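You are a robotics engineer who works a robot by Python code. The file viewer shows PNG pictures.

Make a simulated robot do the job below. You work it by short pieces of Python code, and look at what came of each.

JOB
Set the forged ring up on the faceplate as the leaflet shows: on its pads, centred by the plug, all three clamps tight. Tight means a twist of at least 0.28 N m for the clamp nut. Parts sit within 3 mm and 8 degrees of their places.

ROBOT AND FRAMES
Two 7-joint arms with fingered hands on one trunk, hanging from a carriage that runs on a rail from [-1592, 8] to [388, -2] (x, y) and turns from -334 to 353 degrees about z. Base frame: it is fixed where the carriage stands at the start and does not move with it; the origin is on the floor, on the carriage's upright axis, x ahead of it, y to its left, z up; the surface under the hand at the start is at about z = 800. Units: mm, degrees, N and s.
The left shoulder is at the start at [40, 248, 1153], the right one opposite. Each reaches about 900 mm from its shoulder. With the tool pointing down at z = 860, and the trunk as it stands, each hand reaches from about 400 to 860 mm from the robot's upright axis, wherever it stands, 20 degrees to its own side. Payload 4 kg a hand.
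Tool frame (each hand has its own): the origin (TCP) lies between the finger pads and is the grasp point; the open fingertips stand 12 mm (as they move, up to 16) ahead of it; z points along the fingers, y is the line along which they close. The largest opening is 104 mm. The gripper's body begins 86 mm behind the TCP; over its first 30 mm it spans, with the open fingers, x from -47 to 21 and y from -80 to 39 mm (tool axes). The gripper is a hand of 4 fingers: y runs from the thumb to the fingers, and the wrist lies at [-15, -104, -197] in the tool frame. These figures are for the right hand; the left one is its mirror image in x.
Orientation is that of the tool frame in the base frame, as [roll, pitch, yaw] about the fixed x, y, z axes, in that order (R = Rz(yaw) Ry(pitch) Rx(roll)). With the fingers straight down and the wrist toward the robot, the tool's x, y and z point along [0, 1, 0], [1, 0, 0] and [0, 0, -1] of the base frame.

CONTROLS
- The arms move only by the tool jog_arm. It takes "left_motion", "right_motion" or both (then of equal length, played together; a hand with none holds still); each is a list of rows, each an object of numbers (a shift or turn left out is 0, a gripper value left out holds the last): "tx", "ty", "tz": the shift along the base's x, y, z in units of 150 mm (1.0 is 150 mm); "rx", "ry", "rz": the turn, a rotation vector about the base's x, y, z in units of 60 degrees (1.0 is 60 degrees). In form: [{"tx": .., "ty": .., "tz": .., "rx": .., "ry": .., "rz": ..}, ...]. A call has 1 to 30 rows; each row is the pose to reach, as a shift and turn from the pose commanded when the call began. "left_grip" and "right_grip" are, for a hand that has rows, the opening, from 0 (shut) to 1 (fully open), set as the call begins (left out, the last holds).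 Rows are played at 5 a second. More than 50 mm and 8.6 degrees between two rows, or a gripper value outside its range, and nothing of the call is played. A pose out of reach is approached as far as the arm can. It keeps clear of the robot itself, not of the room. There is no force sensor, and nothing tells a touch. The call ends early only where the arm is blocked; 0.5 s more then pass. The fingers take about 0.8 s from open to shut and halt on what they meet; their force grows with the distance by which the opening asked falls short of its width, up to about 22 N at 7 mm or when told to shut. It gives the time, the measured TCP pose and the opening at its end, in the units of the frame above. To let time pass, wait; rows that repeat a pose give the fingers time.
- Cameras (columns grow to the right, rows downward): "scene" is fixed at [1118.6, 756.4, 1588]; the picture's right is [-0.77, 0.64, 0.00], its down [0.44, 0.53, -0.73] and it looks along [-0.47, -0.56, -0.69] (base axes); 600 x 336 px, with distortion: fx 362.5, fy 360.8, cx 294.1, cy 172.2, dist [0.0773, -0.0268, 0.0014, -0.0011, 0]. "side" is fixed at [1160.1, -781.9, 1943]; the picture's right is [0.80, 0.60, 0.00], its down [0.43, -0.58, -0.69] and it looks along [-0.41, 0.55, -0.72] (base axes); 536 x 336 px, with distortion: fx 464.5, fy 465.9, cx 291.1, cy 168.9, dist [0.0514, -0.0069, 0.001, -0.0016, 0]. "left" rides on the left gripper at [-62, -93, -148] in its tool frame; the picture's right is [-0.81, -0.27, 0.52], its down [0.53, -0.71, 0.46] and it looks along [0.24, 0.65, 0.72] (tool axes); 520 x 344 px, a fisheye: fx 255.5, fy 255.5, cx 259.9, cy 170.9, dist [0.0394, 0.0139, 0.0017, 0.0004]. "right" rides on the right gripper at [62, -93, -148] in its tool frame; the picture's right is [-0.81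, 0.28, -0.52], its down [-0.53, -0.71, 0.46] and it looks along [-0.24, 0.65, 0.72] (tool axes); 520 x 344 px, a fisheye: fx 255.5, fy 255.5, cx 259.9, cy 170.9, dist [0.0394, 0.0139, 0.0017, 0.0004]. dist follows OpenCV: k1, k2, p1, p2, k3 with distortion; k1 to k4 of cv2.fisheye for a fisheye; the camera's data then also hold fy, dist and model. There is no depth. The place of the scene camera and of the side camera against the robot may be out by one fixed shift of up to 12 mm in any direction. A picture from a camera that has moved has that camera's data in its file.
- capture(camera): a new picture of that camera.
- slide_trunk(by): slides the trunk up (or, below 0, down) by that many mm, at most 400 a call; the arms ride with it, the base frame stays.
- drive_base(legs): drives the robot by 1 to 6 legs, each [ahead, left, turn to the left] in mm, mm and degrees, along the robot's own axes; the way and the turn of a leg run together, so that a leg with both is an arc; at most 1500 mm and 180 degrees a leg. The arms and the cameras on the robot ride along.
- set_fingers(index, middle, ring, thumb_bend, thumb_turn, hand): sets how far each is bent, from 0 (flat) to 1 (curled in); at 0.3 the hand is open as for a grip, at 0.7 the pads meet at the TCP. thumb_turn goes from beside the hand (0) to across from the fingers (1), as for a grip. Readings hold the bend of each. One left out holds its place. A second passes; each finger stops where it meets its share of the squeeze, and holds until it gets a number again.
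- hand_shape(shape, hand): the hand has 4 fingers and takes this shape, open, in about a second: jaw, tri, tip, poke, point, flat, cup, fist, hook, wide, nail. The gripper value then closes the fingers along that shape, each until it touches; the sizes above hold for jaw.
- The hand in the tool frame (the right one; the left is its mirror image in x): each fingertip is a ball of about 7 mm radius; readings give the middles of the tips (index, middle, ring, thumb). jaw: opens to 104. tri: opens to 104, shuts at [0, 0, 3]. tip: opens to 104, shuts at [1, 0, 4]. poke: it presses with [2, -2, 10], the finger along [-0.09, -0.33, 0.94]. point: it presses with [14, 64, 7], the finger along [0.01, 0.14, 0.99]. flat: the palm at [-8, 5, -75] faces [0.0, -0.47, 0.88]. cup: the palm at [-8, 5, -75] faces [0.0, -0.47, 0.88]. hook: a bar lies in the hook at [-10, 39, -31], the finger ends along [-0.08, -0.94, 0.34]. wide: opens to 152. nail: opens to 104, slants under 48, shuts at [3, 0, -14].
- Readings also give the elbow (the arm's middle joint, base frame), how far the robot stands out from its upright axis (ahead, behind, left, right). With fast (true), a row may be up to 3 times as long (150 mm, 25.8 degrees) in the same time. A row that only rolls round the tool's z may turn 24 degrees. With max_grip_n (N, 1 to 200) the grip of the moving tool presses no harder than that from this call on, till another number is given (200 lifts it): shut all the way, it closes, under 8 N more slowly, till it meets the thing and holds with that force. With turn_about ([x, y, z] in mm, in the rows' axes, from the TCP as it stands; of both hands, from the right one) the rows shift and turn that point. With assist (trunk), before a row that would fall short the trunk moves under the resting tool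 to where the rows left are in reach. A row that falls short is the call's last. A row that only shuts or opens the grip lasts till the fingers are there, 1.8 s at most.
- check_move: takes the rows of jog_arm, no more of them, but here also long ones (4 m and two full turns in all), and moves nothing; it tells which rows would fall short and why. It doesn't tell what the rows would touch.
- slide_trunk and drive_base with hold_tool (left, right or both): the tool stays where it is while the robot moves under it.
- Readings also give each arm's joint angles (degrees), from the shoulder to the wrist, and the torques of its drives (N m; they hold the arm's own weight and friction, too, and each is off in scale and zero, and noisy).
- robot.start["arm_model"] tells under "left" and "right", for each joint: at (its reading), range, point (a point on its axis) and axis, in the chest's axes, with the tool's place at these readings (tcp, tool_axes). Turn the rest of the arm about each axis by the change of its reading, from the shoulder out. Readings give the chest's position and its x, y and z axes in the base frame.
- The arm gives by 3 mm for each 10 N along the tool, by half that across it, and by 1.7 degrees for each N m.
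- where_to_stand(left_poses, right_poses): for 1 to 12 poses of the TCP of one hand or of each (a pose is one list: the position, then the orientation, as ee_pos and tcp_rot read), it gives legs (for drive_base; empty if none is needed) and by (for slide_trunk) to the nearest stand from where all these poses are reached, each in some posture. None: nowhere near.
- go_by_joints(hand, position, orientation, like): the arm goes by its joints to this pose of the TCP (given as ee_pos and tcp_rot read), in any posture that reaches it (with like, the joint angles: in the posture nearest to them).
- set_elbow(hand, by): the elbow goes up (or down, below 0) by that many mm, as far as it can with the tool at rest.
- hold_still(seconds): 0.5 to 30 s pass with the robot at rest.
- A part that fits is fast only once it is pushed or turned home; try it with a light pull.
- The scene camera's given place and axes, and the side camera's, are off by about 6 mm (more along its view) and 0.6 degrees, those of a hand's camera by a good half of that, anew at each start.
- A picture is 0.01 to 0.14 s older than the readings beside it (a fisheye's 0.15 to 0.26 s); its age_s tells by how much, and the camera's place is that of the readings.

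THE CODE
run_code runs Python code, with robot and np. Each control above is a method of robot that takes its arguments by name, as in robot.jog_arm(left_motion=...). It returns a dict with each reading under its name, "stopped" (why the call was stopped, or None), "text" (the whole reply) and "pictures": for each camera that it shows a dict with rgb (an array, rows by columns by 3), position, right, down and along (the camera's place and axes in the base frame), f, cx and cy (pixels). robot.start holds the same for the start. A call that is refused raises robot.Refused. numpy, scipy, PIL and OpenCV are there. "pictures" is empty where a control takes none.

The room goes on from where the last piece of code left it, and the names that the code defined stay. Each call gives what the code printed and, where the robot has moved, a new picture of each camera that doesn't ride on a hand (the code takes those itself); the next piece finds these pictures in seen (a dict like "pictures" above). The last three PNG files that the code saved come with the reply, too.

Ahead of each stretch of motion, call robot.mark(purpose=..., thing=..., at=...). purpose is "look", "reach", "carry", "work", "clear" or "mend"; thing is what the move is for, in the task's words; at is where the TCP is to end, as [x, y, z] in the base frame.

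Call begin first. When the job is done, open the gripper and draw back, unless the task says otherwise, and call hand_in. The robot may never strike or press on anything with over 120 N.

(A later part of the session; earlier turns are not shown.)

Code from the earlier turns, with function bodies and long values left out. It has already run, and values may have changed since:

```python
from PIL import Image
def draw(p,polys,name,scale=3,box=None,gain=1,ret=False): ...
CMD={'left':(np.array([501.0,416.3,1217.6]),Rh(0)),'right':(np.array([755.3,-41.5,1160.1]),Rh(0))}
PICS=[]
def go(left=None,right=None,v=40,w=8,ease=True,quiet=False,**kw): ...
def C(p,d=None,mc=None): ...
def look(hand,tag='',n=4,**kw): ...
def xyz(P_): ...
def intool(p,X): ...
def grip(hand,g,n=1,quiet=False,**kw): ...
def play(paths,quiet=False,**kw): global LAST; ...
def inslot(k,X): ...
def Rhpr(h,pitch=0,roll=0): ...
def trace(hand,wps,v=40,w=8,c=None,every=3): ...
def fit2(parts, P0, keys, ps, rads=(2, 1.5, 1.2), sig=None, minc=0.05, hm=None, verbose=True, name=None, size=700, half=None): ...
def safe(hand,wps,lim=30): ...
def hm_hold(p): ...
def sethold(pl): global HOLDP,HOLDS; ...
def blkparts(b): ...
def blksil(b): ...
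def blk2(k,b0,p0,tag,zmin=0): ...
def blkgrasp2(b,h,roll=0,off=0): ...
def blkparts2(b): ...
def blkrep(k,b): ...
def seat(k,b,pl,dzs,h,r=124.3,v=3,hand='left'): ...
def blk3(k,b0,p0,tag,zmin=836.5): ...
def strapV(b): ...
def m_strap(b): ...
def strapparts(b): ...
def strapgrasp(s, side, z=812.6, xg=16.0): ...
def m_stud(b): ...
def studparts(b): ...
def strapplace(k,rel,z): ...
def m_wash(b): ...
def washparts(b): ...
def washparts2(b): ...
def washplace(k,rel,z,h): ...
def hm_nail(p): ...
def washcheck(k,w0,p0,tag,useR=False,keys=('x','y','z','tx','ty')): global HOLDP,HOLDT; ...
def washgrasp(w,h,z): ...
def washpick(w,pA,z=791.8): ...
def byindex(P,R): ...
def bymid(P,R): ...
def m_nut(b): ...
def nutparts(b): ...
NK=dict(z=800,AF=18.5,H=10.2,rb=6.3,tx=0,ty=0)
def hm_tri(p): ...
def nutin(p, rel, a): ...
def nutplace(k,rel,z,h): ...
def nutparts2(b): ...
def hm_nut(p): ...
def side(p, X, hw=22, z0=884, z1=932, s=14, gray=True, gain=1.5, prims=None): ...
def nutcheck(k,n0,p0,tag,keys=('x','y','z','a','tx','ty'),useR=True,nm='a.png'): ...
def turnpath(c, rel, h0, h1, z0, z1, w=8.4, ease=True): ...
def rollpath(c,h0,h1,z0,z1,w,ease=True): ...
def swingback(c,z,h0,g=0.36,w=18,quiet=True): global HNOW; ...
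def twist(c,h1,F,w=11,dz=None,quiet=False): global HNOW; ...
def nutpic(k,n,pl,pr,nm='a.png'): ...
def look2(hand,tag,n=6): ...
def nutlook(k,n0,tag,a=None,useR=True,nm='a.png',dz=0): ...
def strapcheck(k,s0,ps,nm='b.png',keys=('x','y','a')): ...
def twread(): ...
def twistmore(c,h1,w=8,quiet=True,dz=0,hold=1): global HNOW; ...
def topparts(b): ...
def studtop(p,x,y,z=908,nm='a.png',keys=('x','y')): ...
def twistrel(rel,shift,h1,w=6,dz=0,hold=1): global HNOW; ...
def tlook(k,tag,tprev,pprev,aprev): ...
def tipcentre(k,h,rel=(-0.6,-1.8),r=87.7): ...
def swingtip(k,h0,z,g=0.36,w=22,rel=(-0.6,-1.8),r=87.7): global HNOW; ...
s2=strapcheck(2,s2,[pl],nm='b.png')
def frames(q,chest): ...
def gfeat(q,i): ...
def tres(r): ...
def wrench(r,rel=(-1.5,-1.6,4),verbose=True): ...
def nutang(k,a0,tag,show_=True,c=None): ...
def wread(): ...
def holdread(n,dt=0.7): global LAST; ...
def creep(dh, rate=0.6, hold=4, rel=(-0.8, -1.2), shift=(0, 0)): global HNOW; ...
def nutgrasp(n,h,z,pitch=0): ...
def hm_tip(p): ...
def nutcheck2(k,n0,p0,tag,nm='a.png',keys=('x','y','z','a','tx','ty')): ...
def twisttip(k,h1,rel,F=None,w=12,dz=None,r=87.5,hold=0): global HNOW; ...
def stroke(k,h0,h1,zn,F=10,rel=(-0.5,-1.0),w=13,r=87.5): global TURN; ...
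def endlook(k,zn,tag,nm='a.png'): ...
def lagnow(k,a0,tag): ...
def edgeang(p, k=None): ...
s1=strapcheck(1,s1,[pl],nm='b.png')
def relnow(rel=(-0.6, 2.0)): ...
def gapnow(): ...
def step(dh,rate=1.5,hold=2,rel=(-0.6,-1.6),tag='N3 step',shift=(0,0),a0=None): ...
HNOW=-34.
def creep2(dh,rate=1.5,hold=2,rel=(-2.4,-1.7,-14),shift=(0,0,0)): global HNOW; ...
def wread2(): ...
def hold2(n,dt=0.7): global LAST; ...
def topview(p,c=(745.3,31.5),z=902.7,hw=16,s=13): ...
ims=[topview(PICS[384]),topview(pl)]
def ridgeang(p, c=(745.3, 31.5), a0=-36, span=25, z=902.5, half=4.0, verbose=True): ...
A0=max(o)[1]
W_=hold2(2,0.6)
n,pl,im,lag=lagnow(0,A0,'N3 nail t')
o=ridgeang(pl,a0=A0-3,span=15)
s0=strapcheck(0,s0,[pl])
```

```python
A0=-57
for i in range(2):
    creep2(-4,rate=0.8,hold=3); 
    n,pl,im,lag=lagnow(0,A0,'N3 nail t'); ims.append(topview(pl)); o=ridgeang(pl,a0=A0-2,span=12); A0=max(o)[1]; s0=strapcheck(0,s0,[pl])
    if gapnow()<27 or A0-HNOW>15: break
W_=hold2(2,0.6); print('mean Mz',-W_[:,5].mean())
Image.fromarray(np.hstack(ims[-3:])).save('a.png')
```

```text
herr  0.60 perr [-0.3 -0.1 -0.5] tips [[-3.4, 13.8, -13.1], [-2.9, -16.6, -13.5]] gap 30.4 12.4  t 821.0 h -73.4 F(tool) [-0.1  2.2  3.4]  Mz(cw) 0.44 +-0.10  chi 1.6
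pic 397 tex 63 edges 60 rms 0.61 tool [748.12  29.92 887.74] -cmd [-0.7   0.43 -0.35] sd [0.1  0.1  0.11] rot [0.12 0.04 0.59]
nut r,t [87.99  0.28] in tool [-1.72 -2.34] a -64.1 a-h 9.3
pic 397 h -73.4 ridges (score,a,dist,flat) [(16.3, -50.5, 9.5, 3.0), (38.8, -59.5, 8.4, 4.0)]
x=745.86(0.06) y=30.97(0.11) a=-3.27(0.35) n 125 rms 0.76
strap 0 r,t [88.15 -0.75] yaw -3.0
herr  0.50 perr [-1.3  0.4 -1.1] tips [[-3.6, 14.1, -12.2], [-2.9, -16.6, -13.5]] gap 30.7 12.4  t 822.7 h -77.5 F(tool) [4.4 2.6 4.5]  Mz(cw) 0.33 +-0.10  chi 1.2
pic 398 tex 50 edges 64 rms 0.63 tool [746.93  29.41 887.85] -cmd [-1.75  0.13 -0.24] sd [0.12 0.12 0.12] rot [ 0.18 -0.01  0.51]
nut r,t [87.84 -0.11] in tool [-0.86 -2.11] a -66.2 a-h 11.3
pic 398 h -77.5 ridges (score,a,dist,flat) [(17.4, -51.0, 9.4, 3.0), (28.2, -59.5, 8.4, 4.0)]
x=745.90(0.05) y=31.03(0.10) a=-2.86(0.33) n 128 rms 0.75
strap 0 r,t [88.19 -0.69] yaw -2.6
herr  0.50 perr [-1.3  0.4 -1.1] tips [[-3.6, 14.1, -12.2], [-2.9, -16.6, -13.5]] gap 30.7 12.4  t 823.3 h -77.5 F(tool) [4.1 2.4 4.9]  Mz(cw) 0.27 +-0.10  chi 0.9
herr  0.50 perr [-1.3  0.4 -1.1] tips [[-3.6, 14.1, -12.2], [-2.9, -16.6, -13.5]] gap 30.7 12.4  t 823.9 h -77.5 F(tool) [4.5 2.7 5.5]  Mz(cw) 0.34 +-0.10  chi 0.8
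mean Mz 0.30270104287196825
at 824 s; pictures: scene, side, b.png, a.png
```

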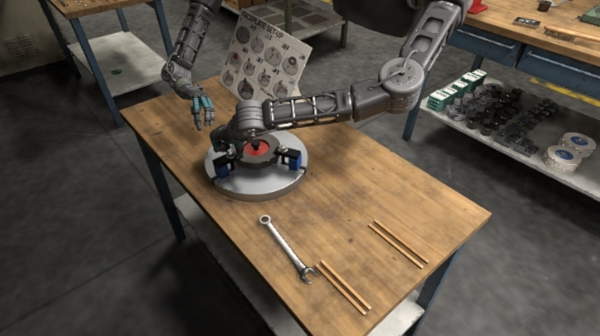

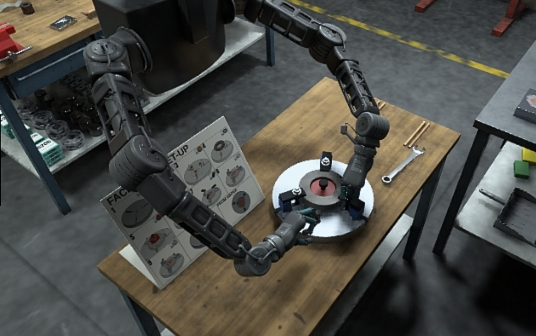

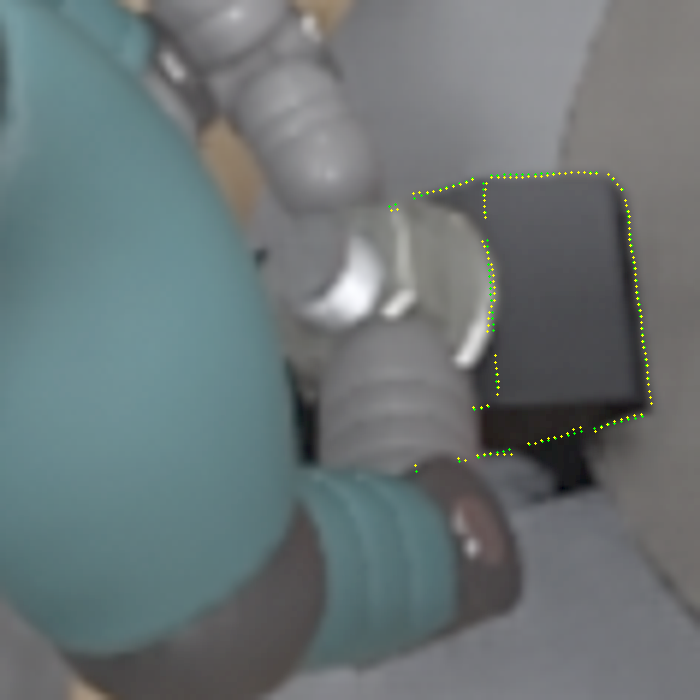

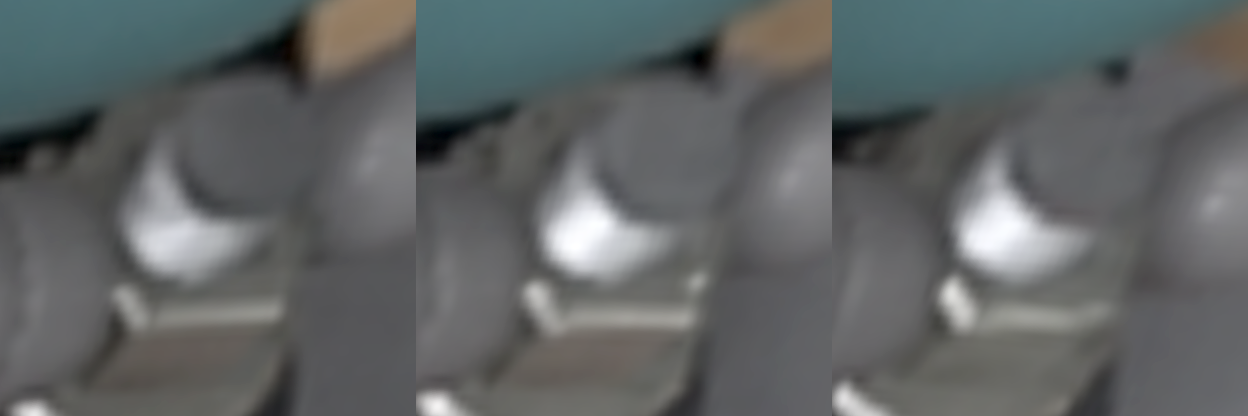

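```python
X,R=CMD['left']
robot.mark(purpose='clear',thing='third clamp nut',at=(X+[0,0,26]).tolist())
play({'left':[(X,R)]*3+[(X+[0,0,3],R),(X+[0,0,10],R),(X+[0,0,20],R),(X+[0,0,25],R)]},True,left_grip=0.33)
pl=look2('left','nut0 released'); sethold(pl); ridgeang(pl,c=(745.6,31.6),a0=-60); s0=strapcheck(0,s0,[pl])
n0f=fit2(nutparts2,dict(NK,x=745.6,y=31.6,z=892.9,a=-60),['x','y','a'],[pl],hm=hm_nut,rads=(2.5,1.5,1.2),sig=dict(x=1,y=1,a=15)); print(inslot(0,xyz(n0f)))
for p in PICS[284:300]:
    if p['cam']=='left': 
        print(p['tag'],end=' '); ridgeang(p,c=(612.9,-44.3),a0=-70,span=20)
print(s1,s2)
Image.fromarray(topview(pl)).save('a.png')
```

```text
pic 399 tex 66 edges 80 rms 0.71 tool [748.48  29.36 909.1 ] -cmd [-0.2   0.07 -3.99] sd [0.11 0.1  0.12] rot [ 0.07 -0.24  0.12]
pic 399 h -77.9 ridges (score,a,dist,flat) [(57.8, -57.0, 9.3, 3.0), (29.0, -54.5, 8.7, 4.0)]
x=745.65(0.07) y=31.13(0.07) a=-3.25(0.29) n 144 rms 0.86
strap 0 r,t [87.93 -0.6 ] yaw -3.0
x=745.72(0.08) y=32.06(0.09) a=-59.94(1.52) n 117 rms 1.02
[ 88.     0.34 892.9 ]
N1 u45 pic 285 h -36.9 ridges (score,a,dist,flat) [(10.2, -50.0, 8.8, 4.0), (39.4, -87.5, 8.5, 5.0)]
N1 u45 pic 286 h -36.8 ridges (score,a,dist,flat) [(10.2, -50.0, 8.9, 4.0), (38.6, -87.5, 8.6, 5.0)]
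N1 u57 pic 287 h -49.0 ridges (score,a,dist,flat) [(2.5, -90.0, 8.2, 3.0), (22.5, -50.0, 9.0, 4.0)]
N1 u82 pic 288 h -73.5 ridges (score,a,dist,flat) [(10.5, -50.0, 9.4, 3.0), (41.5, -57.0, 8.7, 4.0)]
N1 u102 pic 289 h -93.4 ridges (score,a,dist,flat) [(9.2, -50.0, 9.3, 3.0), (47.1, -69.0, 8.5, 4.0)]
N1 u114 pic 290 h -106.1 ridges (score,a,dist,flat) [(0.6, -50.0, 7.5, 2.0), (12.7, -50.0, 9.6, 3.0), (40.1, -80.5, 8.6, 4.0)]
N1 released pic 291 h -106.0 ridges (score,a,dist,flat) [(9.1, -57.0, 10.1, 2.0), (63.6, -74.0, 9.5, 3.0)]
N1 released pic 292 h -106.0 ridges (score,a,dist,flat) [(8.9, -57.5, 10.1, 2.0), (60.2, -74.0, 9.4, 3.0)]
N1 twisted pic 293 h -92.7 ridges (score,a,dist,flat) [(3.0, -55.0, 9.0, 3.0), (39.0, -72.5, 8.6, 4.0)]
N1 after twist pic 294 h -92.9 ridges (score,a,dist,flat) [(59.4, -74.5, 9.3, 3.0), (61.4, -73.0, 8.4, 4.0)]
N1 held twist pic 295 h -89.9 ridges (score,a,dist,flat) [(4.0, -50.0, 8.6, 3.0), (45.0, -71.5, 8.7, 4.0)]
N1 held twist2 pic 296 h -89.8 ridges (score,a,dist,flat) [(18.8, -55.5, 9.6, 3.0), (45.1, -74.5, 8.6, 4.0)]
N1 creep1 pic 297 h -96.5 ridges (score,a,dist,flat) [(21.8, -59.0, 9.5, 3.0), (42.5, -74.5, 8.7, 4.0)]
N1 creep2 pic 298 h -99.7 ridges (score,a,dist,flat) [(5.5, -50.0, 7.8, 3.0), (28.5, -71.5, 8.5, 4.0)]
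N1 released2 pic 299 h -99.5 ridges (score,a,dist,flat) [(58.3, -77.5, 9.4, 3.0), (47.0, -76.0, 8.6, 4.0)]
{'z': 876, 'W': 29.6, 'H': 13.6, 'Ln': 25.8, 'Lh': 51.9, 'xb': 13, 'hn': 5.8, 'rh': 6.9, 'tx': 0, 'ty': 0, 'x': 613.3759104330113, 'y': 108.09881049589036, 'a': 117.93000709831522, 'nohole': True} {'z': 876, 'W': 29.6, 'H': 13.6, 'Ln': 25.8, 'Lh': 51.9, 'xb': 13, 'hn': 5.8, 'rh': 6.9, 'tx': 0, 'ty': 0, 'x': 613.2479944172542, 'y': -44.157739383862015, 'a': -122.34668170689676, 'nohole': True}
at 826 s; pictures: scene, side, b.png, a.png
```

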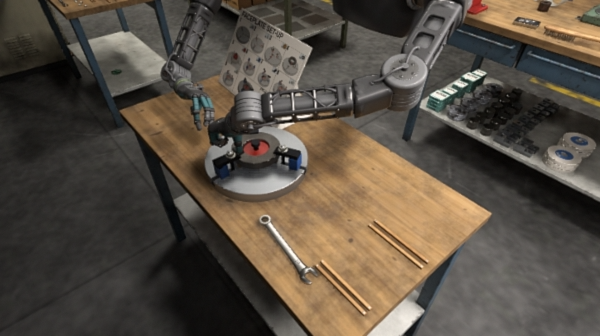

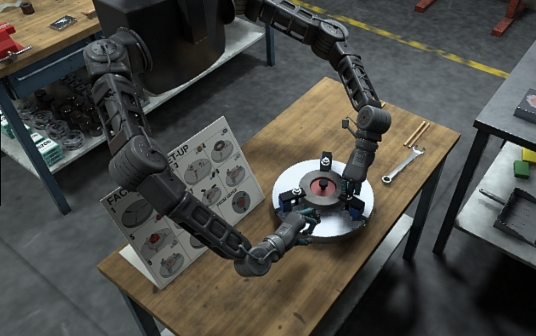

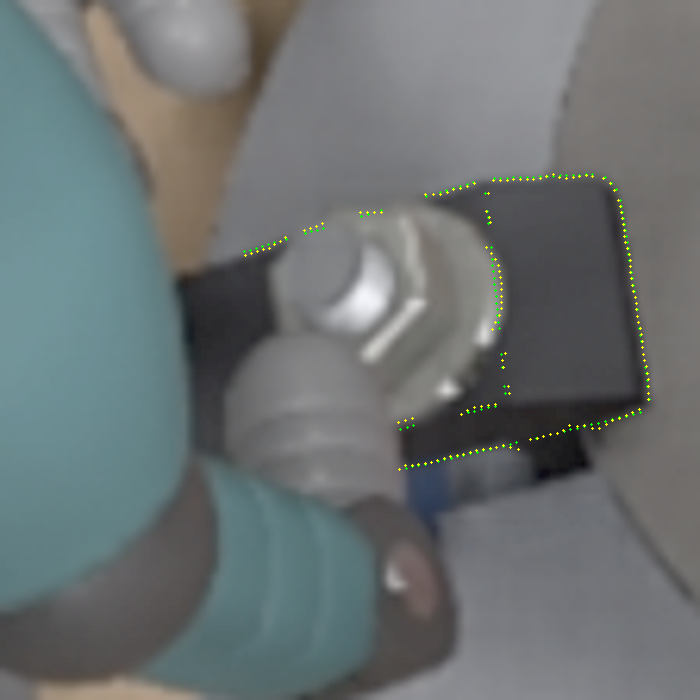

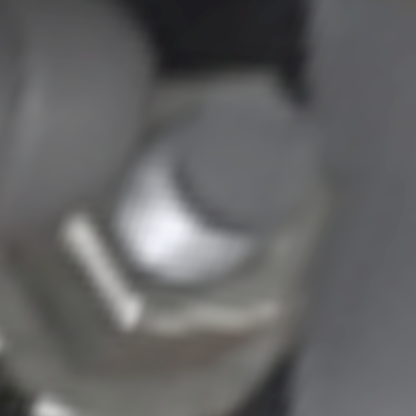

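```python
REL2=np.array([-3.0,-1.8,-14.0])
def nailpose(c,h,zc=902.0):
    R=Rhpr(h,4,0); return np.array([c[0],c[1],zc])-R@REL2,R
c2=np.array([612.9,-44.3]); Xn,Rn=nailpose(c2,-76.5); Xn=Xn+[0.4,0,0]; print(Xn)
X,R=CMD['left']
wps=[(np.r_[X[:2]+(Xn[:2]-X[:2])*0.15,917],R,25),(np.r_[X[:2]+(Xn[:2]-X[:2])*0.9,917],Rn,30),(Xn+[0,0,20],Rn,12),(Xn,Rn,7)]
print(safe('left',wps))
robot.mark(purpose='reach',thing='first clamp nut',at=Xn.tolist())
go(left=wps,quiet=True); HNOW=-76.5; wread2()
pl=look2('left','N1 nail around'); sethold(pl)
n=fit2(nutparts2,dict(NK,x=c2[0],y=c2[1],z=892.9,a=-76),['x','y','a'],[pl],hm=hm_nut,rads=(2.5,1.5,1.2),sig=dict(x=1,y=1,a=15),name='b.png',size=600); print(intool(pl,np.array([n['x'],n['y'],901.3])))
ridgeang(pl,c=c2,a0=-76,span=15); ims=[topview(pl,c2)]; Image.fromarray(np.hstack(ims)).save('a.png')
pr=look('right','N1 nail around',n=12,verbose=False)
Image.fromarray(side(pr,c2,hw=38,z0=879,z1=934,s=14,gray=False,gain=1.6)).save('c.png')
```

```text
[616.86 -46.3  888.16]
133.80842987213168
herr -0.40 perr [-1.8 -1.4  0. ] tips [[-2.1, 24.6, -13.6], [-2.5, -26.0, -15.1]] gap 50.6 34.7  t 829.0 h -76.9 F(tool) [ 0.2 -0.5 -0. ]  Mz(cw) -0.03 +-0.10  chi 0.4
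pic 400 tex 88 edges 66 rms 0.61 tool [615.5  -45.92 887.84] -cmd [-1.36  0.37 -0.32] sd [0.09 0.1  0.13] rot [-0.12 -0.01 -0.38]
x=612.64(0.08) y=-44.27(0.08) a=-73.45(1.21) n 95 rms 0.98
[ -2.41  -1.28 -13.59]
pic 400 h -76.9 ridges (score,a,dist,flat) [(48.3, -71.5, 9.2, 3.0), (54.1, -72.0, 9.0, 4.0)]
at 829 s; pictures: scene, side, b.png, a.png, c.png
```

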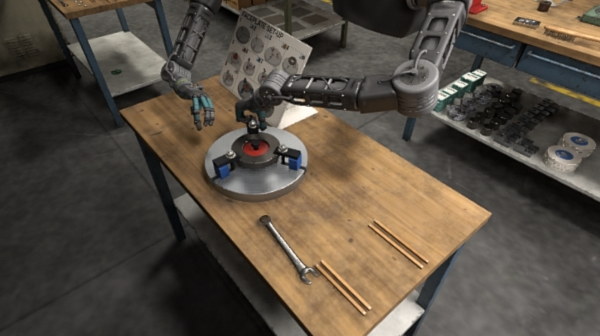

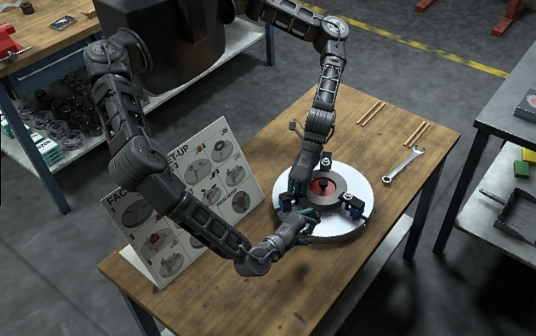

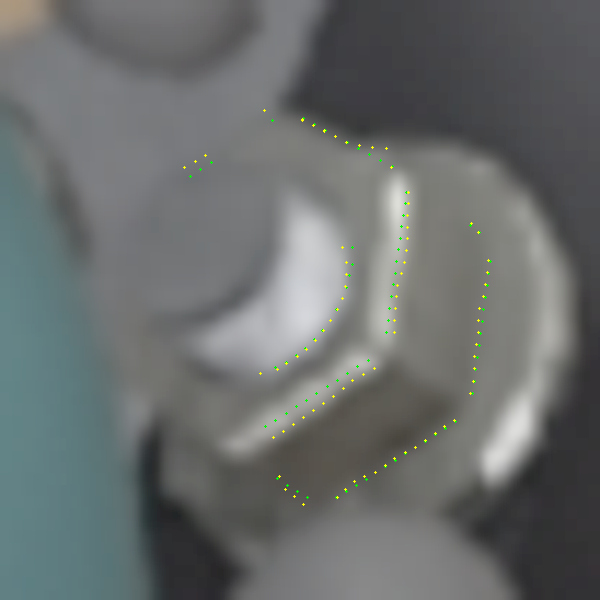

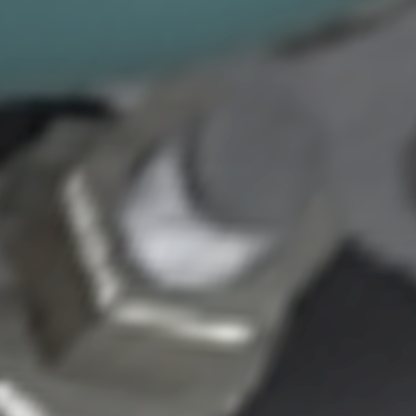

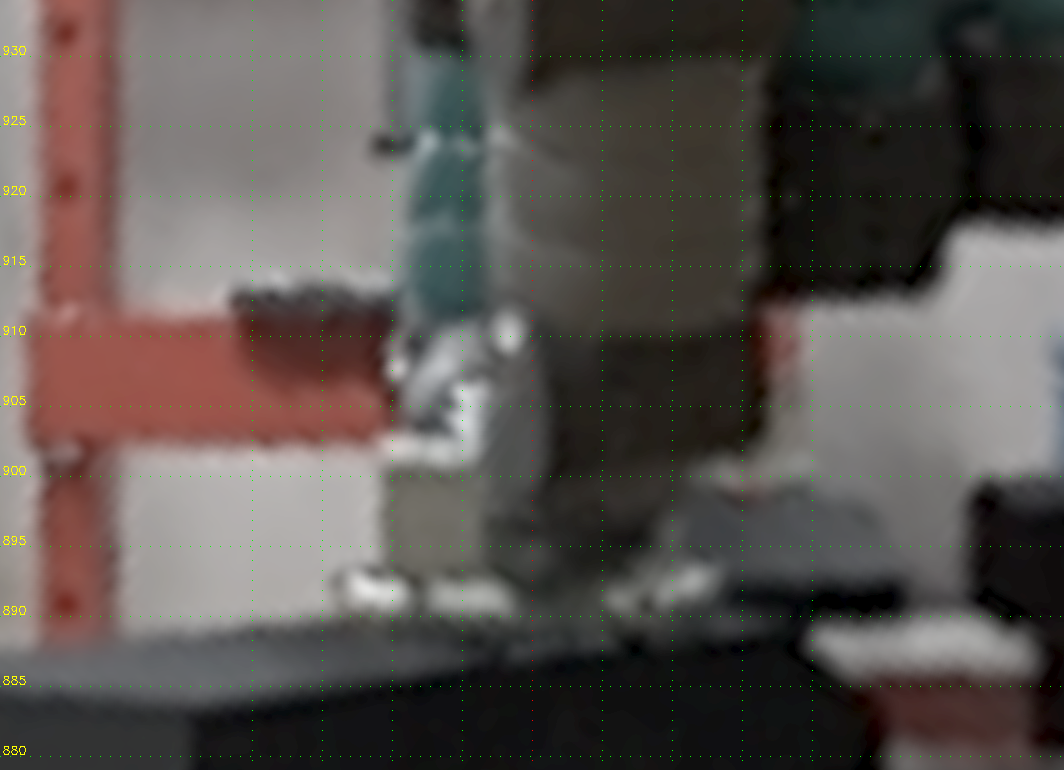

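```python
robot.mark(purpose='work',thing='first clamp nut',at=(Xn+[0.7,-0.35,0]).tolist())
X,R=CMD['left']; c_=X+R@REL2+[0.8,-0.35,0]; HNOW=-74.; Rn=Rhpr(HNOW,4,0)
play({'left':[(c_-Rn@REL2,Rn)]*2},True)
grip('left',0,max_grip_n=10,quiet=True); wread2()
assert 28<gapnow()<33
play({'left':[CMD['left']]*2},True,left_grip=0,max_grip_n=200); wread2()
def stepk(k,c,dh,A0,rate=0.8,shift=(0,0,0),tag='nail t'):
    creep2(dh,rate=rate,hold=3,rel=REL2,shift=shift)
    pl=look2('left',tag); o=ridgeang(pl,c=c,a0=A0-2,span=12); print('   nut in tool',intool(pl,np.array([c[0],c[1],901.3]))); ims.append(topview(pl,c)); return pl,o
c2=np.array([612.7,-44.3])
pl,o=stepk(2,c2,-7,-73,rate=1.2); 
pl,o=stepk(2,c2,-4,-73); W_=hold2(2,0.6)
Image.fromarray(np.hstack(ims[-3:])).save('a.png')
```

```text
herr -0.10 perr [-0.8 -1.3  0.7] tips [[-3.4, 13.2, -13.2], [-4.0, -15.9, -14.7]] gap 29.1 13.5  t 831.4 h -74.1 F(tool) [0.1 2.1 1.2]  Mz(cw) -0.01 +-0.10  chi 1.5
herr  0.00 perr [ 0.4 -1.7 -0.4] tips [[-3.4, 13.2, -13.2], [-2.8, -16.1, -14.5]] gap 29.3 11.7  t 832.2 h -74.0 F(tool) [0.5 2.1 2.7]  Mz(cw) -0.04 +-0.10  chi 1.2
herr  0.40 perr [ 0.7 -1.8 -0.7] tips [[-3.4, 13.1, -12.4], [-4.2, -16.5, -14.2]] gap 29.6 10.8  t 834.1 h -80.6 F(tool) [-0.9  2.2  3.1]  Mz(cw) 0.06 +-0.10  chi 2.3
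pic 402 tex 87 edges 65 rms 0.56 tool [617.74 -45.79 888.73] -cmd [0.24 1.13 0.57] sd [0.09 0.09 0.12] rot [0.29 0.25 0.37]
pic 402 h -80.6 ridges (score,a,dist,flat) [(7.6, -63.0, 9.5, 3.0), (63.2, -69.0, 9.0, 4.0)]
   nut in tool [ -4.77  -1.48 -12.67]
herr  0.70 perr [ 0.8 -1.8 -0.8] tips [[-3.4, 13.1, -12.4], [-5.4, -16.6, -13.4]] gap 29.7 10.7  t 835.8 h -84.3 F(tool) [-2.2  0.3  2.8]  Mz(cw) 0.29 +-0.10  chi 0.9
pic 403 tex 88 edges 64 rms 0.56 tool [617.68 -45.95 888.78] -cmd [0.35 1.2  0.62] sd [0.09 0.09 0.11] rot [0.13 0.27 0.65]
pic 403 h -84.3 ridges (score,a,dist,flat) [(10.0, -63.0, 9.5, 3.0), (70.0, -72.5, 9.0, 4.0)]
   nut in tool [ -4.84  -1.29 -12.61]
herr  0.70 perr [ 0.8 -1.8 -0.8] tips [[-3.4, 13.1, -12.4], [-5.4, -16.6, -13.4]] gap 29.7 10.7  t 836.4 h -84.3 F(tool) [-1.8  0.2  3.7]  Mz(cw) 0.29 +-0.10  chi 0.8
herr  0.70 perr [ 0.6 -2.  -0.7] tips [[-3.4, 13.1, -12.4], [-4.8, -16.4, -14.3]] gap 29.5 10.8  t 837.0 h -84.3 F(tool) [-1.9  0.   2.8]  Mz(cw) 0.23 +-0.10  chi 1.3
at 837 s; pictures: scene, side, a.png
```

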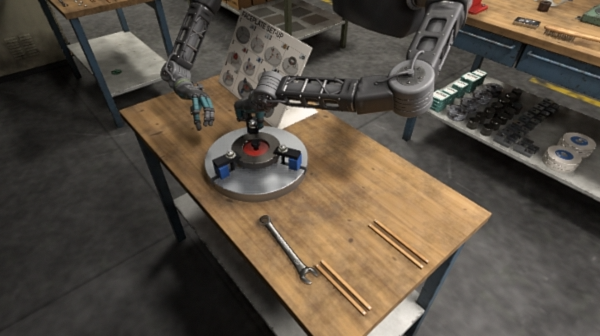

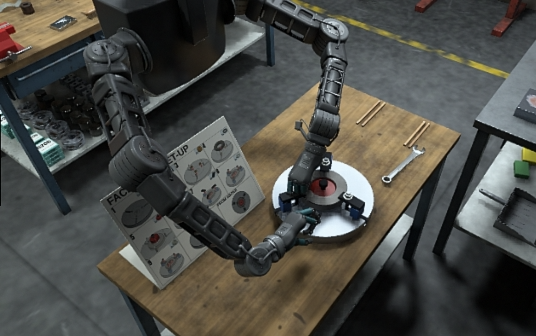

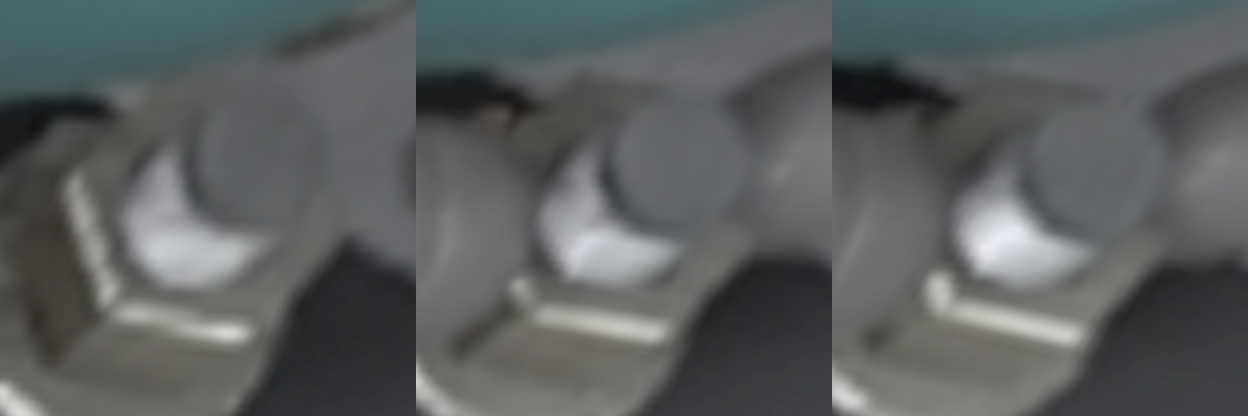

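```python
pl,o=stepk(2,c2,-3,-73,rate=0.5,shift=(-0.4,-0.1,0)); W_=hold2(3,0.6)
Image.fromarray(np.hstack(ims[-3:])).save('a.png')
```

```text
herr  0.60 perr [ 0.  -0.8 -1.4] tips [[-3.4, 13.1, -12.4], [-4.7, -17.2, -13.8]] gap 30.3 10.8  t 839.1 h -87.4 F(tool) [-2.1  2.9  3.9]  Mz(cw) 0.45 +-0.10  chi 0.7
pic 404 tex 86 edges 61 rms 0.56 tool [617.3  -46.14 888.78] -cmd [0.5  1.27 0.62] sd [0.09 0.09 0.12] rot [0.31 0.08 0.6 ]
pic 404 h -87.4 ridges (score,a,dist,flat) [(15.5, -63.0, 9.5, 3.0), (42.8, -68.0, 8.8, 4.0)]
   nut in tool [ -4.52  -1.24 -12.62]
herr  0.60 perr [-0.2 -0.8 -1.4] tips [[-3.4, 13.1, -12.4], [-4.7, -17.2, -13.8]] gap 30.3 10.8  t 839.7 h -87.4 F(tool) [-1.6  2.9  4.3]  Mz(cw) 0.39 +-0.10  chi 0.8
herr  0.60 perr [-0.2 -0.8 -1.4] tips [[-3.4, 13.1, -12.4], [-4.7, -17.2, -13.8]] gap 30.3 10.8  t 840.3 h -87.4 F(tool) [-1.9  2.5  4. ]  Mz(cw) 0.34 +-0.10  chi 0.8
herr  0.60 perr [-0.2 -0.8 -1.4] tips [[-3.4, 13.1, -12.4], [-4.7, -17.2, -13.8]] gap 30.3 10.8  t 840.9 h -87.4 F(tool) [-1.4  2.7  4.5]  Mz(cw) 0.43 +-0.10  chi 1.2
at 841 s; pictures: scene, side, a.png
```

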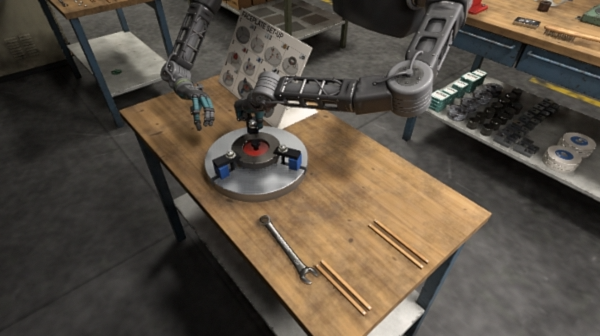

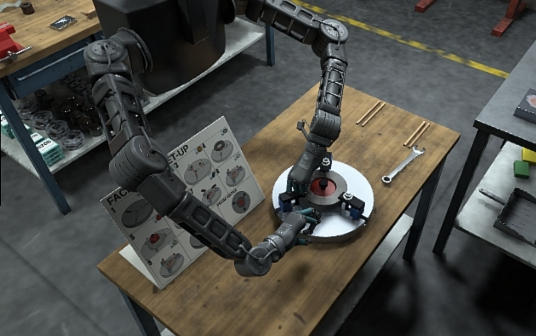

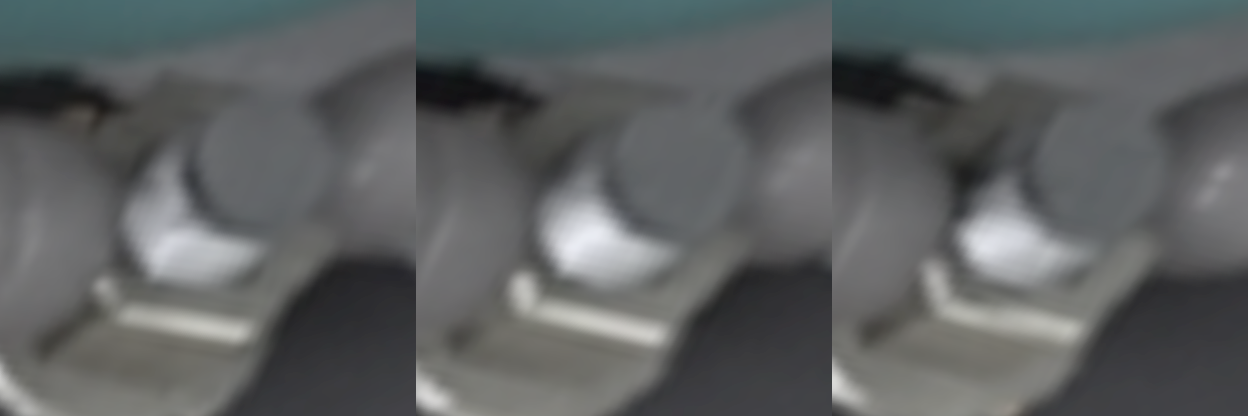

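```python
X,R=CMD['left']
robot.mark(purpose='clear',thing='first clamp nut',at=(X+[0,0,26]).tolist())
play({'left':[(X,R)]*3},True,left_grip=0.33)
c1=np.array([613.6,108.9]); Xn,Rn=nailpose(c1,-74,zc=901.6); Xn=Xn+[0.3,-0.2,0]; print(Xn)
wps=[(X+[0,0,8],R,6),(X+[0,3,24],R,14),(np.r_[X[:2]+(Xn[:2]-X[:2])*0.2,917],R,28),(np.r_[X[:2]+(Xn[:2]-X[:2])*0.9,917],Rn,32),(Xn+[0,0,20],Rn,12),(Xn,Rn,7)]
print(safe('left',wps))
robot.mark(purpose='reach',thing='second clamp nut',at=Xn.tolist())
go(left=wps,quiet=True); HNOW=-74.; wread2()
pl=look2('left','N2 nail around'); sethold(pl)
n=fit2(nutparts2,dict(NK,x=c1[0],y=c1[1],z=892.9,a=-74),['x','y','a'],[pl],hm=hm_nut,rads=(2.5,1.5,1.2),sig=dict(x=1,y=1,a=15),name='b.png',size=600); print(intool(pl,np.array([n['x'],n['y'],901.3])))
ridgeang(pl,c=c1,a0=-74,span=15); ims=[topview(pl,c1)]; Image.fromarray(np.hstack(ims)).save('a.png')
```

```text
[617.55 106.86 887.76]
132.06268993014882
herr  0.00 perr [-1.9 -0.3  1.2] tips [[-1.4, 25.2, -12.6], [-2.5, -24.9, -15.1]] gap 50.1 34.9  t 845.5 h -74.0 F(tool) [-0.4 -0.   0.5]  Mz(cw) -0.02 +-0.10  chi 1.6
pic 405 tex 103 edges 81 rms 0.59 tool [617.12 106.57 886.72] -cmd [-0.42 -0.29 -1.04] sd [0.06 0.06 0.04] rot [0.07 0.04 0.13]
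x=613.30(0.08) y=109.41(0.08) a=-75.94(1.27) n 92 rms 0.92
[ -2.89  -2.79 -14.8 ]
pic 405 h -73.9 ridges (score,a,dist,flat) [(51.1, -72.5, 9.5, 3.0), (37.1, -74.0, 9.1, 4.0)]
at 846 s; pictures: scene, side, b.png, a.png
```

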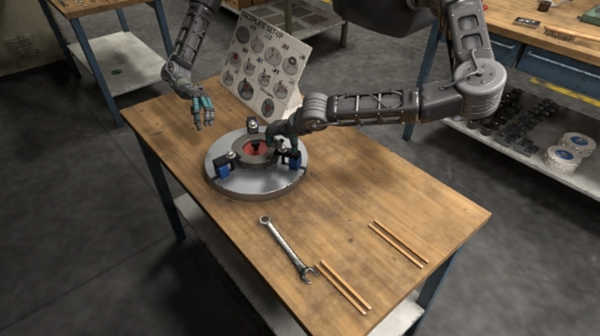

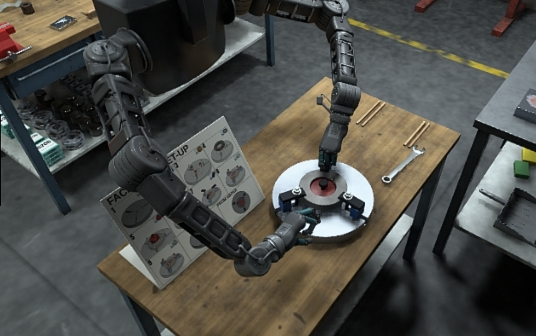

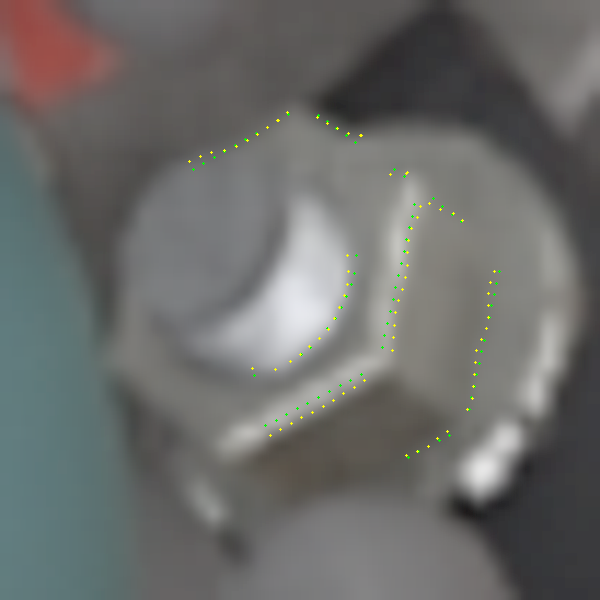

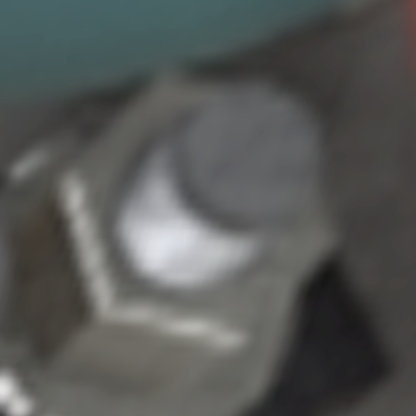

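```python
robot.mark(purpose='work',thing='second clamp nut',at=(Xn+[-0.3,0.9,0.7]).tolist())
X,R=CMD['left']; X=X+[-0.3,0.9,0.7]
play({'left':[(X,R)]*2},True)
grip('left',0,max_grip_n=10,quiet=True); wread2()
assert 28<gapnow()<33
play({'left':[CMD['left']]*2},True,left_grip=0,max_grip_n=200); wread2()
c1=np.array([613.4,109.2])
pl,o=stepk(1,c1,-11,-73,rate=1.0); W_=hold2(2,0.6)
Image.fromarray(np.hstack(ims[-3:])).save('a.png')
```

```text
herr  0.00 perr [-1.7  1.  -0.7] tips [[-3.3, 13.2, -12.9], [-2.6, -16.1, -13.7]] gap 29.3 12.7  t 847.8 h -74.0 F(tool) [-0.3  1.1  0.7]  Mz(cw) -0.02 +-0.10  chi 1.9
herr  0.20 perr [ 0.8 -0.5 -0.1] tips [[-4.6, 12.0, -11.6], [-2.8, -16.4, -13.7]] gap 28.4 10.8  t 848.7 h -73.8 F(tool) [-1.   1.2  2.5]  Mz(cw) 0.01 +-0.10  chi 0.9
herr  0.60 perr [ 1.3 -1.  -0.3] tips [[-3.9, 12.8, -11.8], [-5.1, -16.6, -13.6]] gap 29.4 10.5  t 851.8 h -84.4 F(tool) [-3.4  0.1  1.4]  Mz(cw) 0.25 +-0.10  chi 0.5
pic 406 tex 120 edges 81 rms 0.65 tool [617.37 107.26 888.68] -cmd [0.54 0.16 0.22] sd [0.05 0.08 0.09] rot [0.06 0.34 0.58]
pic 406 h -84.4 ridges (score,a,dist,flat) [(6.5, -65.0, 9.8, 3.0), (62.6, -72.5, 8.9, 4.0)]
   nut in tool [ -3.84  -1.45 -12.73]
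herr  0.60 perr [ 1.3 -1.  -0.3] tips [[-3.9, 12.8, -11.8], [-5.1, -16.6, -13.6]] gap 29.4 10.5  t 852.4 h -84.4 F(tool) [-3.3  0.5  2.2]  Mz(cw) 0.25 +-0.10  chi 0.3
herr  0.60 perr [ 1.2 -1.  -0.2] tips [[-3.9, 12.8, -11.8], [-5.1, -16.6, -13.6]] gap 29.4 10.5  t 853.0 h -84.4 F(tool) [-2.9  0.2  1.4]  Mz(cw) 0.24 +-0.10  chi 1.6
at 853 s; pictures: scene, side, a.png
```

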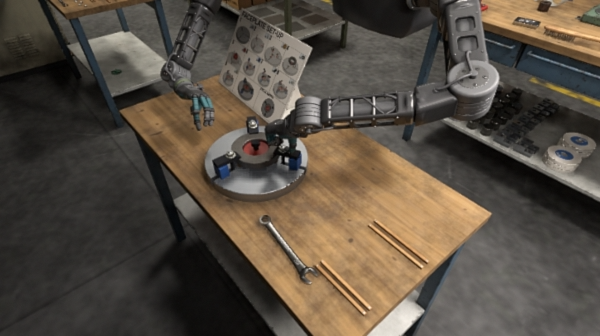

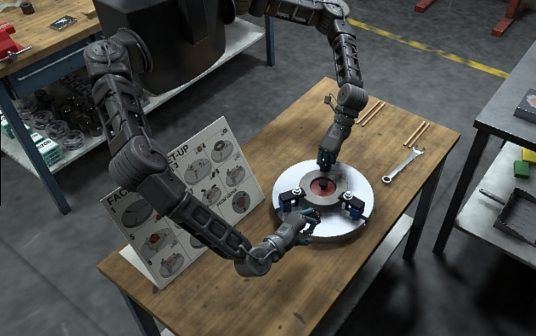

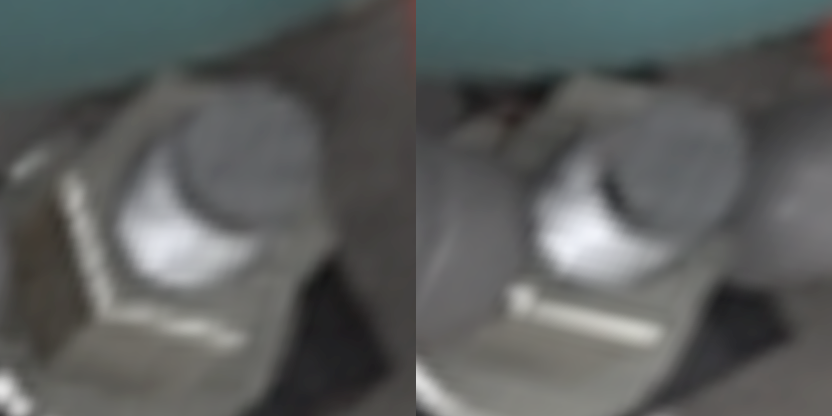

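```python
pl,o=stepk(1,c1,-4,-73,rate=0.5,shift=(0.6,0.05,0)); W_=hold2(3,0.6)
Image.fromarray(np.hstack(ims[-3:])).save('a.png')
```

```text
herr  0.50 perr [-0.9 -0.5  0. ] tips [[-3.3, 12.7, -11.8], [-5.1, -16.6, -13.6]] gap 29.3 10.6  t 855.3 h -88.5 F(tool) [0.  0.6 3.5]  Mz(cw) 0.31 +-0.09  chi 0.3
pic 407 tex 124 edges 72 rms 0.60 tool [616.43 107.05 888.73] -cmd [-0.81  0.12  0.27] sd [0.05 0.09 0.1 ] rot [0.13 0.2  0.49]
pic 407 h -88.5 ridges (score,a,dist,flat) [(6.6, -68.5, 9.6, 3.0), (80.9, -75.5, 8.8, 4.0)]
   nut in tool [ -3.02  -1.37 -12.68]
herr  0.60 perr [-0.8 -0.5  0.1] tips [[-3.3, 12.7, -11.8], [-5.1, -16.6, -13.6]] gap 29.3 10.6  t 855.9 h -88.4 F(tool) [-0.2  0.1  3. ]  Mz(cw) 0.41 +-0.09  chi 1.0
herr  0.60 perr [-1.  -0.5  0.1] tips [[-3.3, 12.7, -11.8], [-5.1, -16.6, -13.6]] gap 29.3 10.7  t 856.5 h -88.4 F(tool) [ 0.2 -0.3  2.7]  Mz(cw) 0.34 +-0.09  chi 0.7
herr  0.60 perr [-1.  -0.5  0.1] tips [[-3.3, 12.7, -11.8], [-5.1, -16.6, -13.6]] gap 29.3 10.7  t 857.1 h -88.4 F(tool) [ 0.3 -0.4  2.4]  Mz(cw) 0.40 +-0.09  chi 1.4
at 857 s; pictures: scene, side, a.png
```

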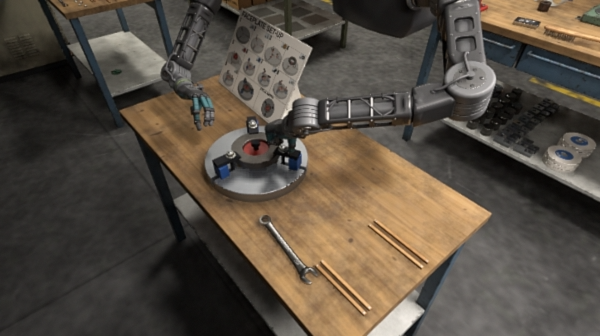

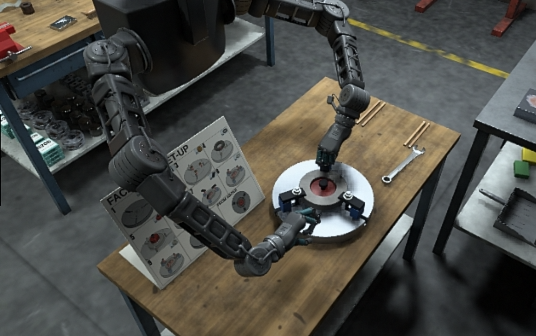

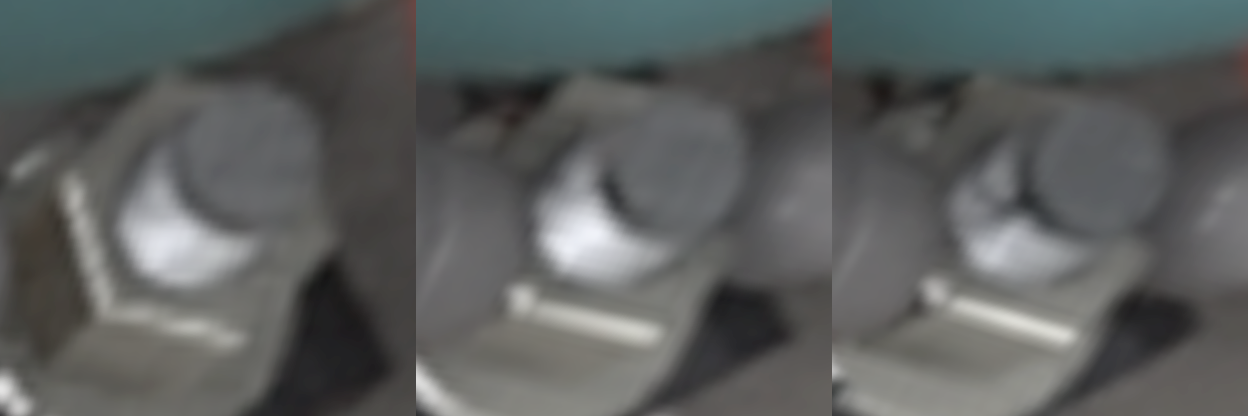

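```python
pl,o=stepk(1,c1,-3,-76,rate=0.5,shift=(1.0,0.0,0)); W_=hold2(3,0.6)
Image.fromarray(np.hstack(ims[-3:])).save('a.png'); sethold(pl); s1b=strapcheck(1,s1,[pl])
```

```text
herr  0.40 perr [-1.9 -0.4  0.1] tips [[-3.3, 12.7, -11.8], [-5.1, -16.6, -13.6]] gap 29.3 10.8  t 859.0 h -91.6 F(tool) [3.2 1.4 4.4]  Mz(cw) 0.50 +-0.09  chi 0.6
pic 408 tex 134 edges 69 rms 0.57 tool [616.35 106.93 888.53] -cmd [-1.75  0.15  0.07] sd [0.05 0.08 0.1 ] rot [0.14 0.43 0.48]
pic 408 h -91.5 ridges (score,a,dist,flat) [(8.8, -66.0, 9.8, 3.0), (72.8, -78.0, 8.8, 4.0)]
   nut in tool [ -3.11  -1.33 -12.86]
herr  0.40 perr [-1.9 -0.4  0.1] tips [[-3.3, 12.7, -11.8], [-5.1, -16.6, -13.6]] gap 29.3 10.8  t 859.6 h -91.6 F(tool) [2.6 0.5 3. ]  Mz(cw) 0.36 +-0.09  chi 0.9
herr  0.40 perr [-1.9 -0.4  0.1] tips [[-3.7, 12.9, -12.0], [-5.1, -16.6, -13.6]] gap 29.5 10.8  t 860.2 h -91.6 F(tool) [2.9 0.9 4.2]  Mz(cw) 0.37 +-0.09  chi 0.5
herr  0.40 perr [-1.9 -0.4  0.1] tips [[-3.7, 12.9, -12.0], [-5.1, -16.6, -13.6]] gap 29.5 10.8  t 860.8 h -91.6 F(tool) [3.1 1.1 4.1]  Mz(cw) 0.41 +-0.09  chi 0.6
x=613.18(0.06) y=108.45(0.05) a=117.54(0.10) n 219 rms 0.68
strap 1 r,t [88.34  0.86] yaw -2.2
at 861 s; pictures: scene, side, a.png, b.png
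```

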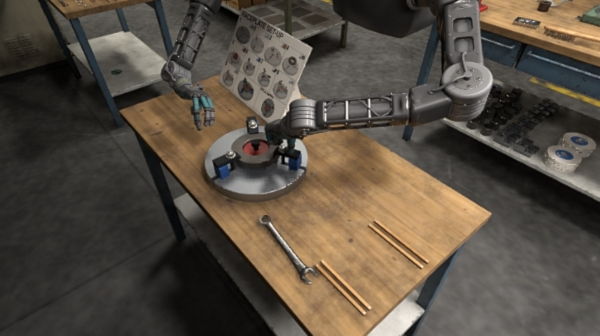

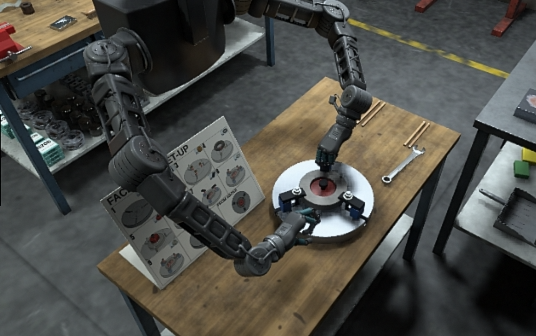

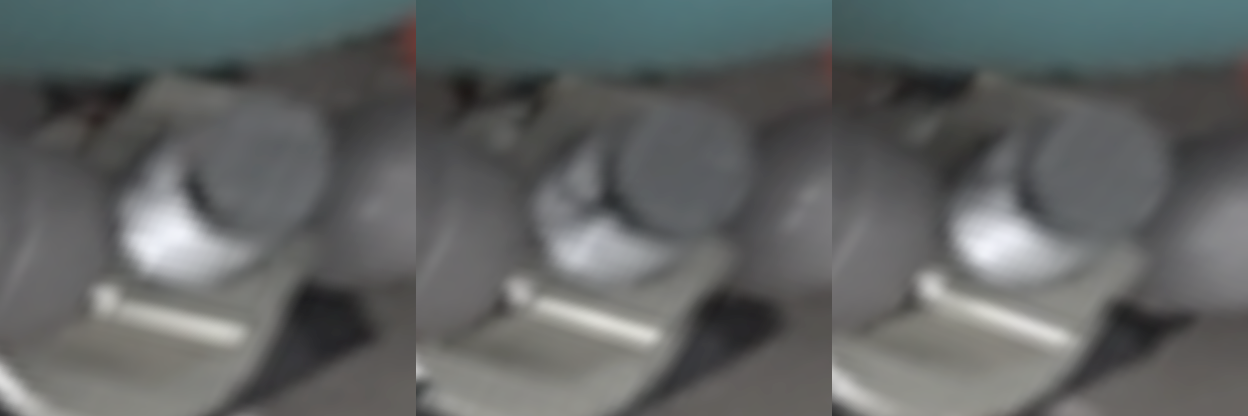

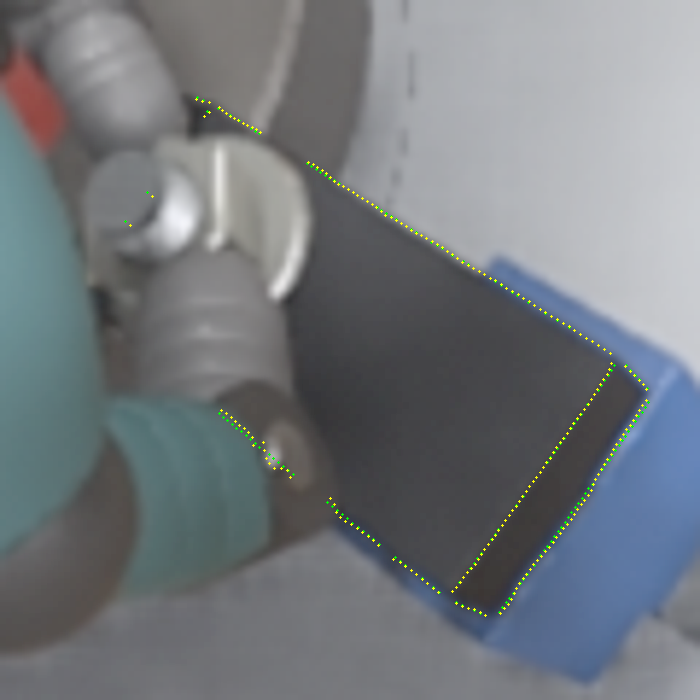

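```python
X,R=CMD['left']
robot.mark(purpose='clear',thing='second clamp nut',at=[625,150,975])
play({'left':[(X,R)]*3},True,left_grip=0.36)
wps=[(X+[0,0,8],R,6),(X+[0,0,26],R,16),(np.array([625,150,975.]),Rhpr(-85,4,0),32)]
print(safe('left',wps))
go(left=wps)
pF=look2('left','final',n=10); pR=look('right','final',n=10)
Image.fromarray(draw(C(pF),[],None,2.6,None,1.3,True)).save('a.png')
XR,RR=CMD['right']
for tgt in ([750,-230,965],[765,-220,975],[770,-250,990]):
    w_=[(np.array(tgt,float),RR)]
    try: print(tgt,safe('right',w_)); trace('right',w_,every=2)
    except AssertionError as e: print(tgt,'no',e)
```

```text
189.03814124132768
t 864.4 left [624.2 149.7 973.8] h -85.1 open 37.3 err [-0.8 -0.3 -1.2] [ 0.02 -0.2  -0.1 ] 
     q [69.1, 54.9, -78.8, 100.8, 107.4, -56.5, -50.2] elb [361.4, 497.9, 1192.2] chest [120.7, -0.0, 1263.6] 
     tips [[-0.8, 25.3, -13.9], [8.4, -3.2, -47.2], [25.3, -6.8, -56.4], [-2.1, -26.0, -14.6]] turn [140.0, -190.0]
pic 409 tex 214 edges 71 rms 0.53 tool [623.81 148.99 974.01] -cmd [-1.19 -1.01 -0.99] sd [0.07 0.09 0.05] rot [ 0.08 -0.09 -0.11]
pic 410 tex 29 edges 127 rms 0.93 tool [ 733.97 -137.73  898.81] -cmd [-1.03  0.27  0.81] sd [0.16 0.14 0.07] rot [0.05 0.13 0.01]
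[750, -230, 965] 79.4525944568727
0 True [ 740. -169.  920.] h 106 [  84.   36. -132.   57.   33.   67.   25.] elb [ 434. -418. 1212.] leaf arm 81 hand 181
2 True [ 750. -230.  965.] h 106 [  88.   40. -134.   54.   30.   74.   30.] elb [ 424. -438. 1234.] leaf arm 95 hand 215
[765, -220, 975] 80.63530214387151
0 True [ 745. -165.  924.] h 106 [  84.   35. -132.   56.   33.   67.   26.] elb [ 436. -414. 1212.] leaf arm 83 hand 187
2 True [ 765. -220.  975.] h 106 [  88.   37. -134.   51.   31.   74.   32.] elb [ 432. -426. 1233.] leaf arm 98 hand 232
[770, -250, 990] 79.98784053037869
0 True [ 744. -166.  921.] h 106 [  83.   35. -132.   56.   33.   67.   26.] elb [ 436. -415. 1211.] leaf arm 82 hand 185
2 True [ 761. -222.  967.] h 106 [  87.   37. -134.   51.   31.   74.   32.] elb [ 431. -427. 1229.] leaf arm 95 hand 225
at 864 s; pictures: scene, side, a.png
```

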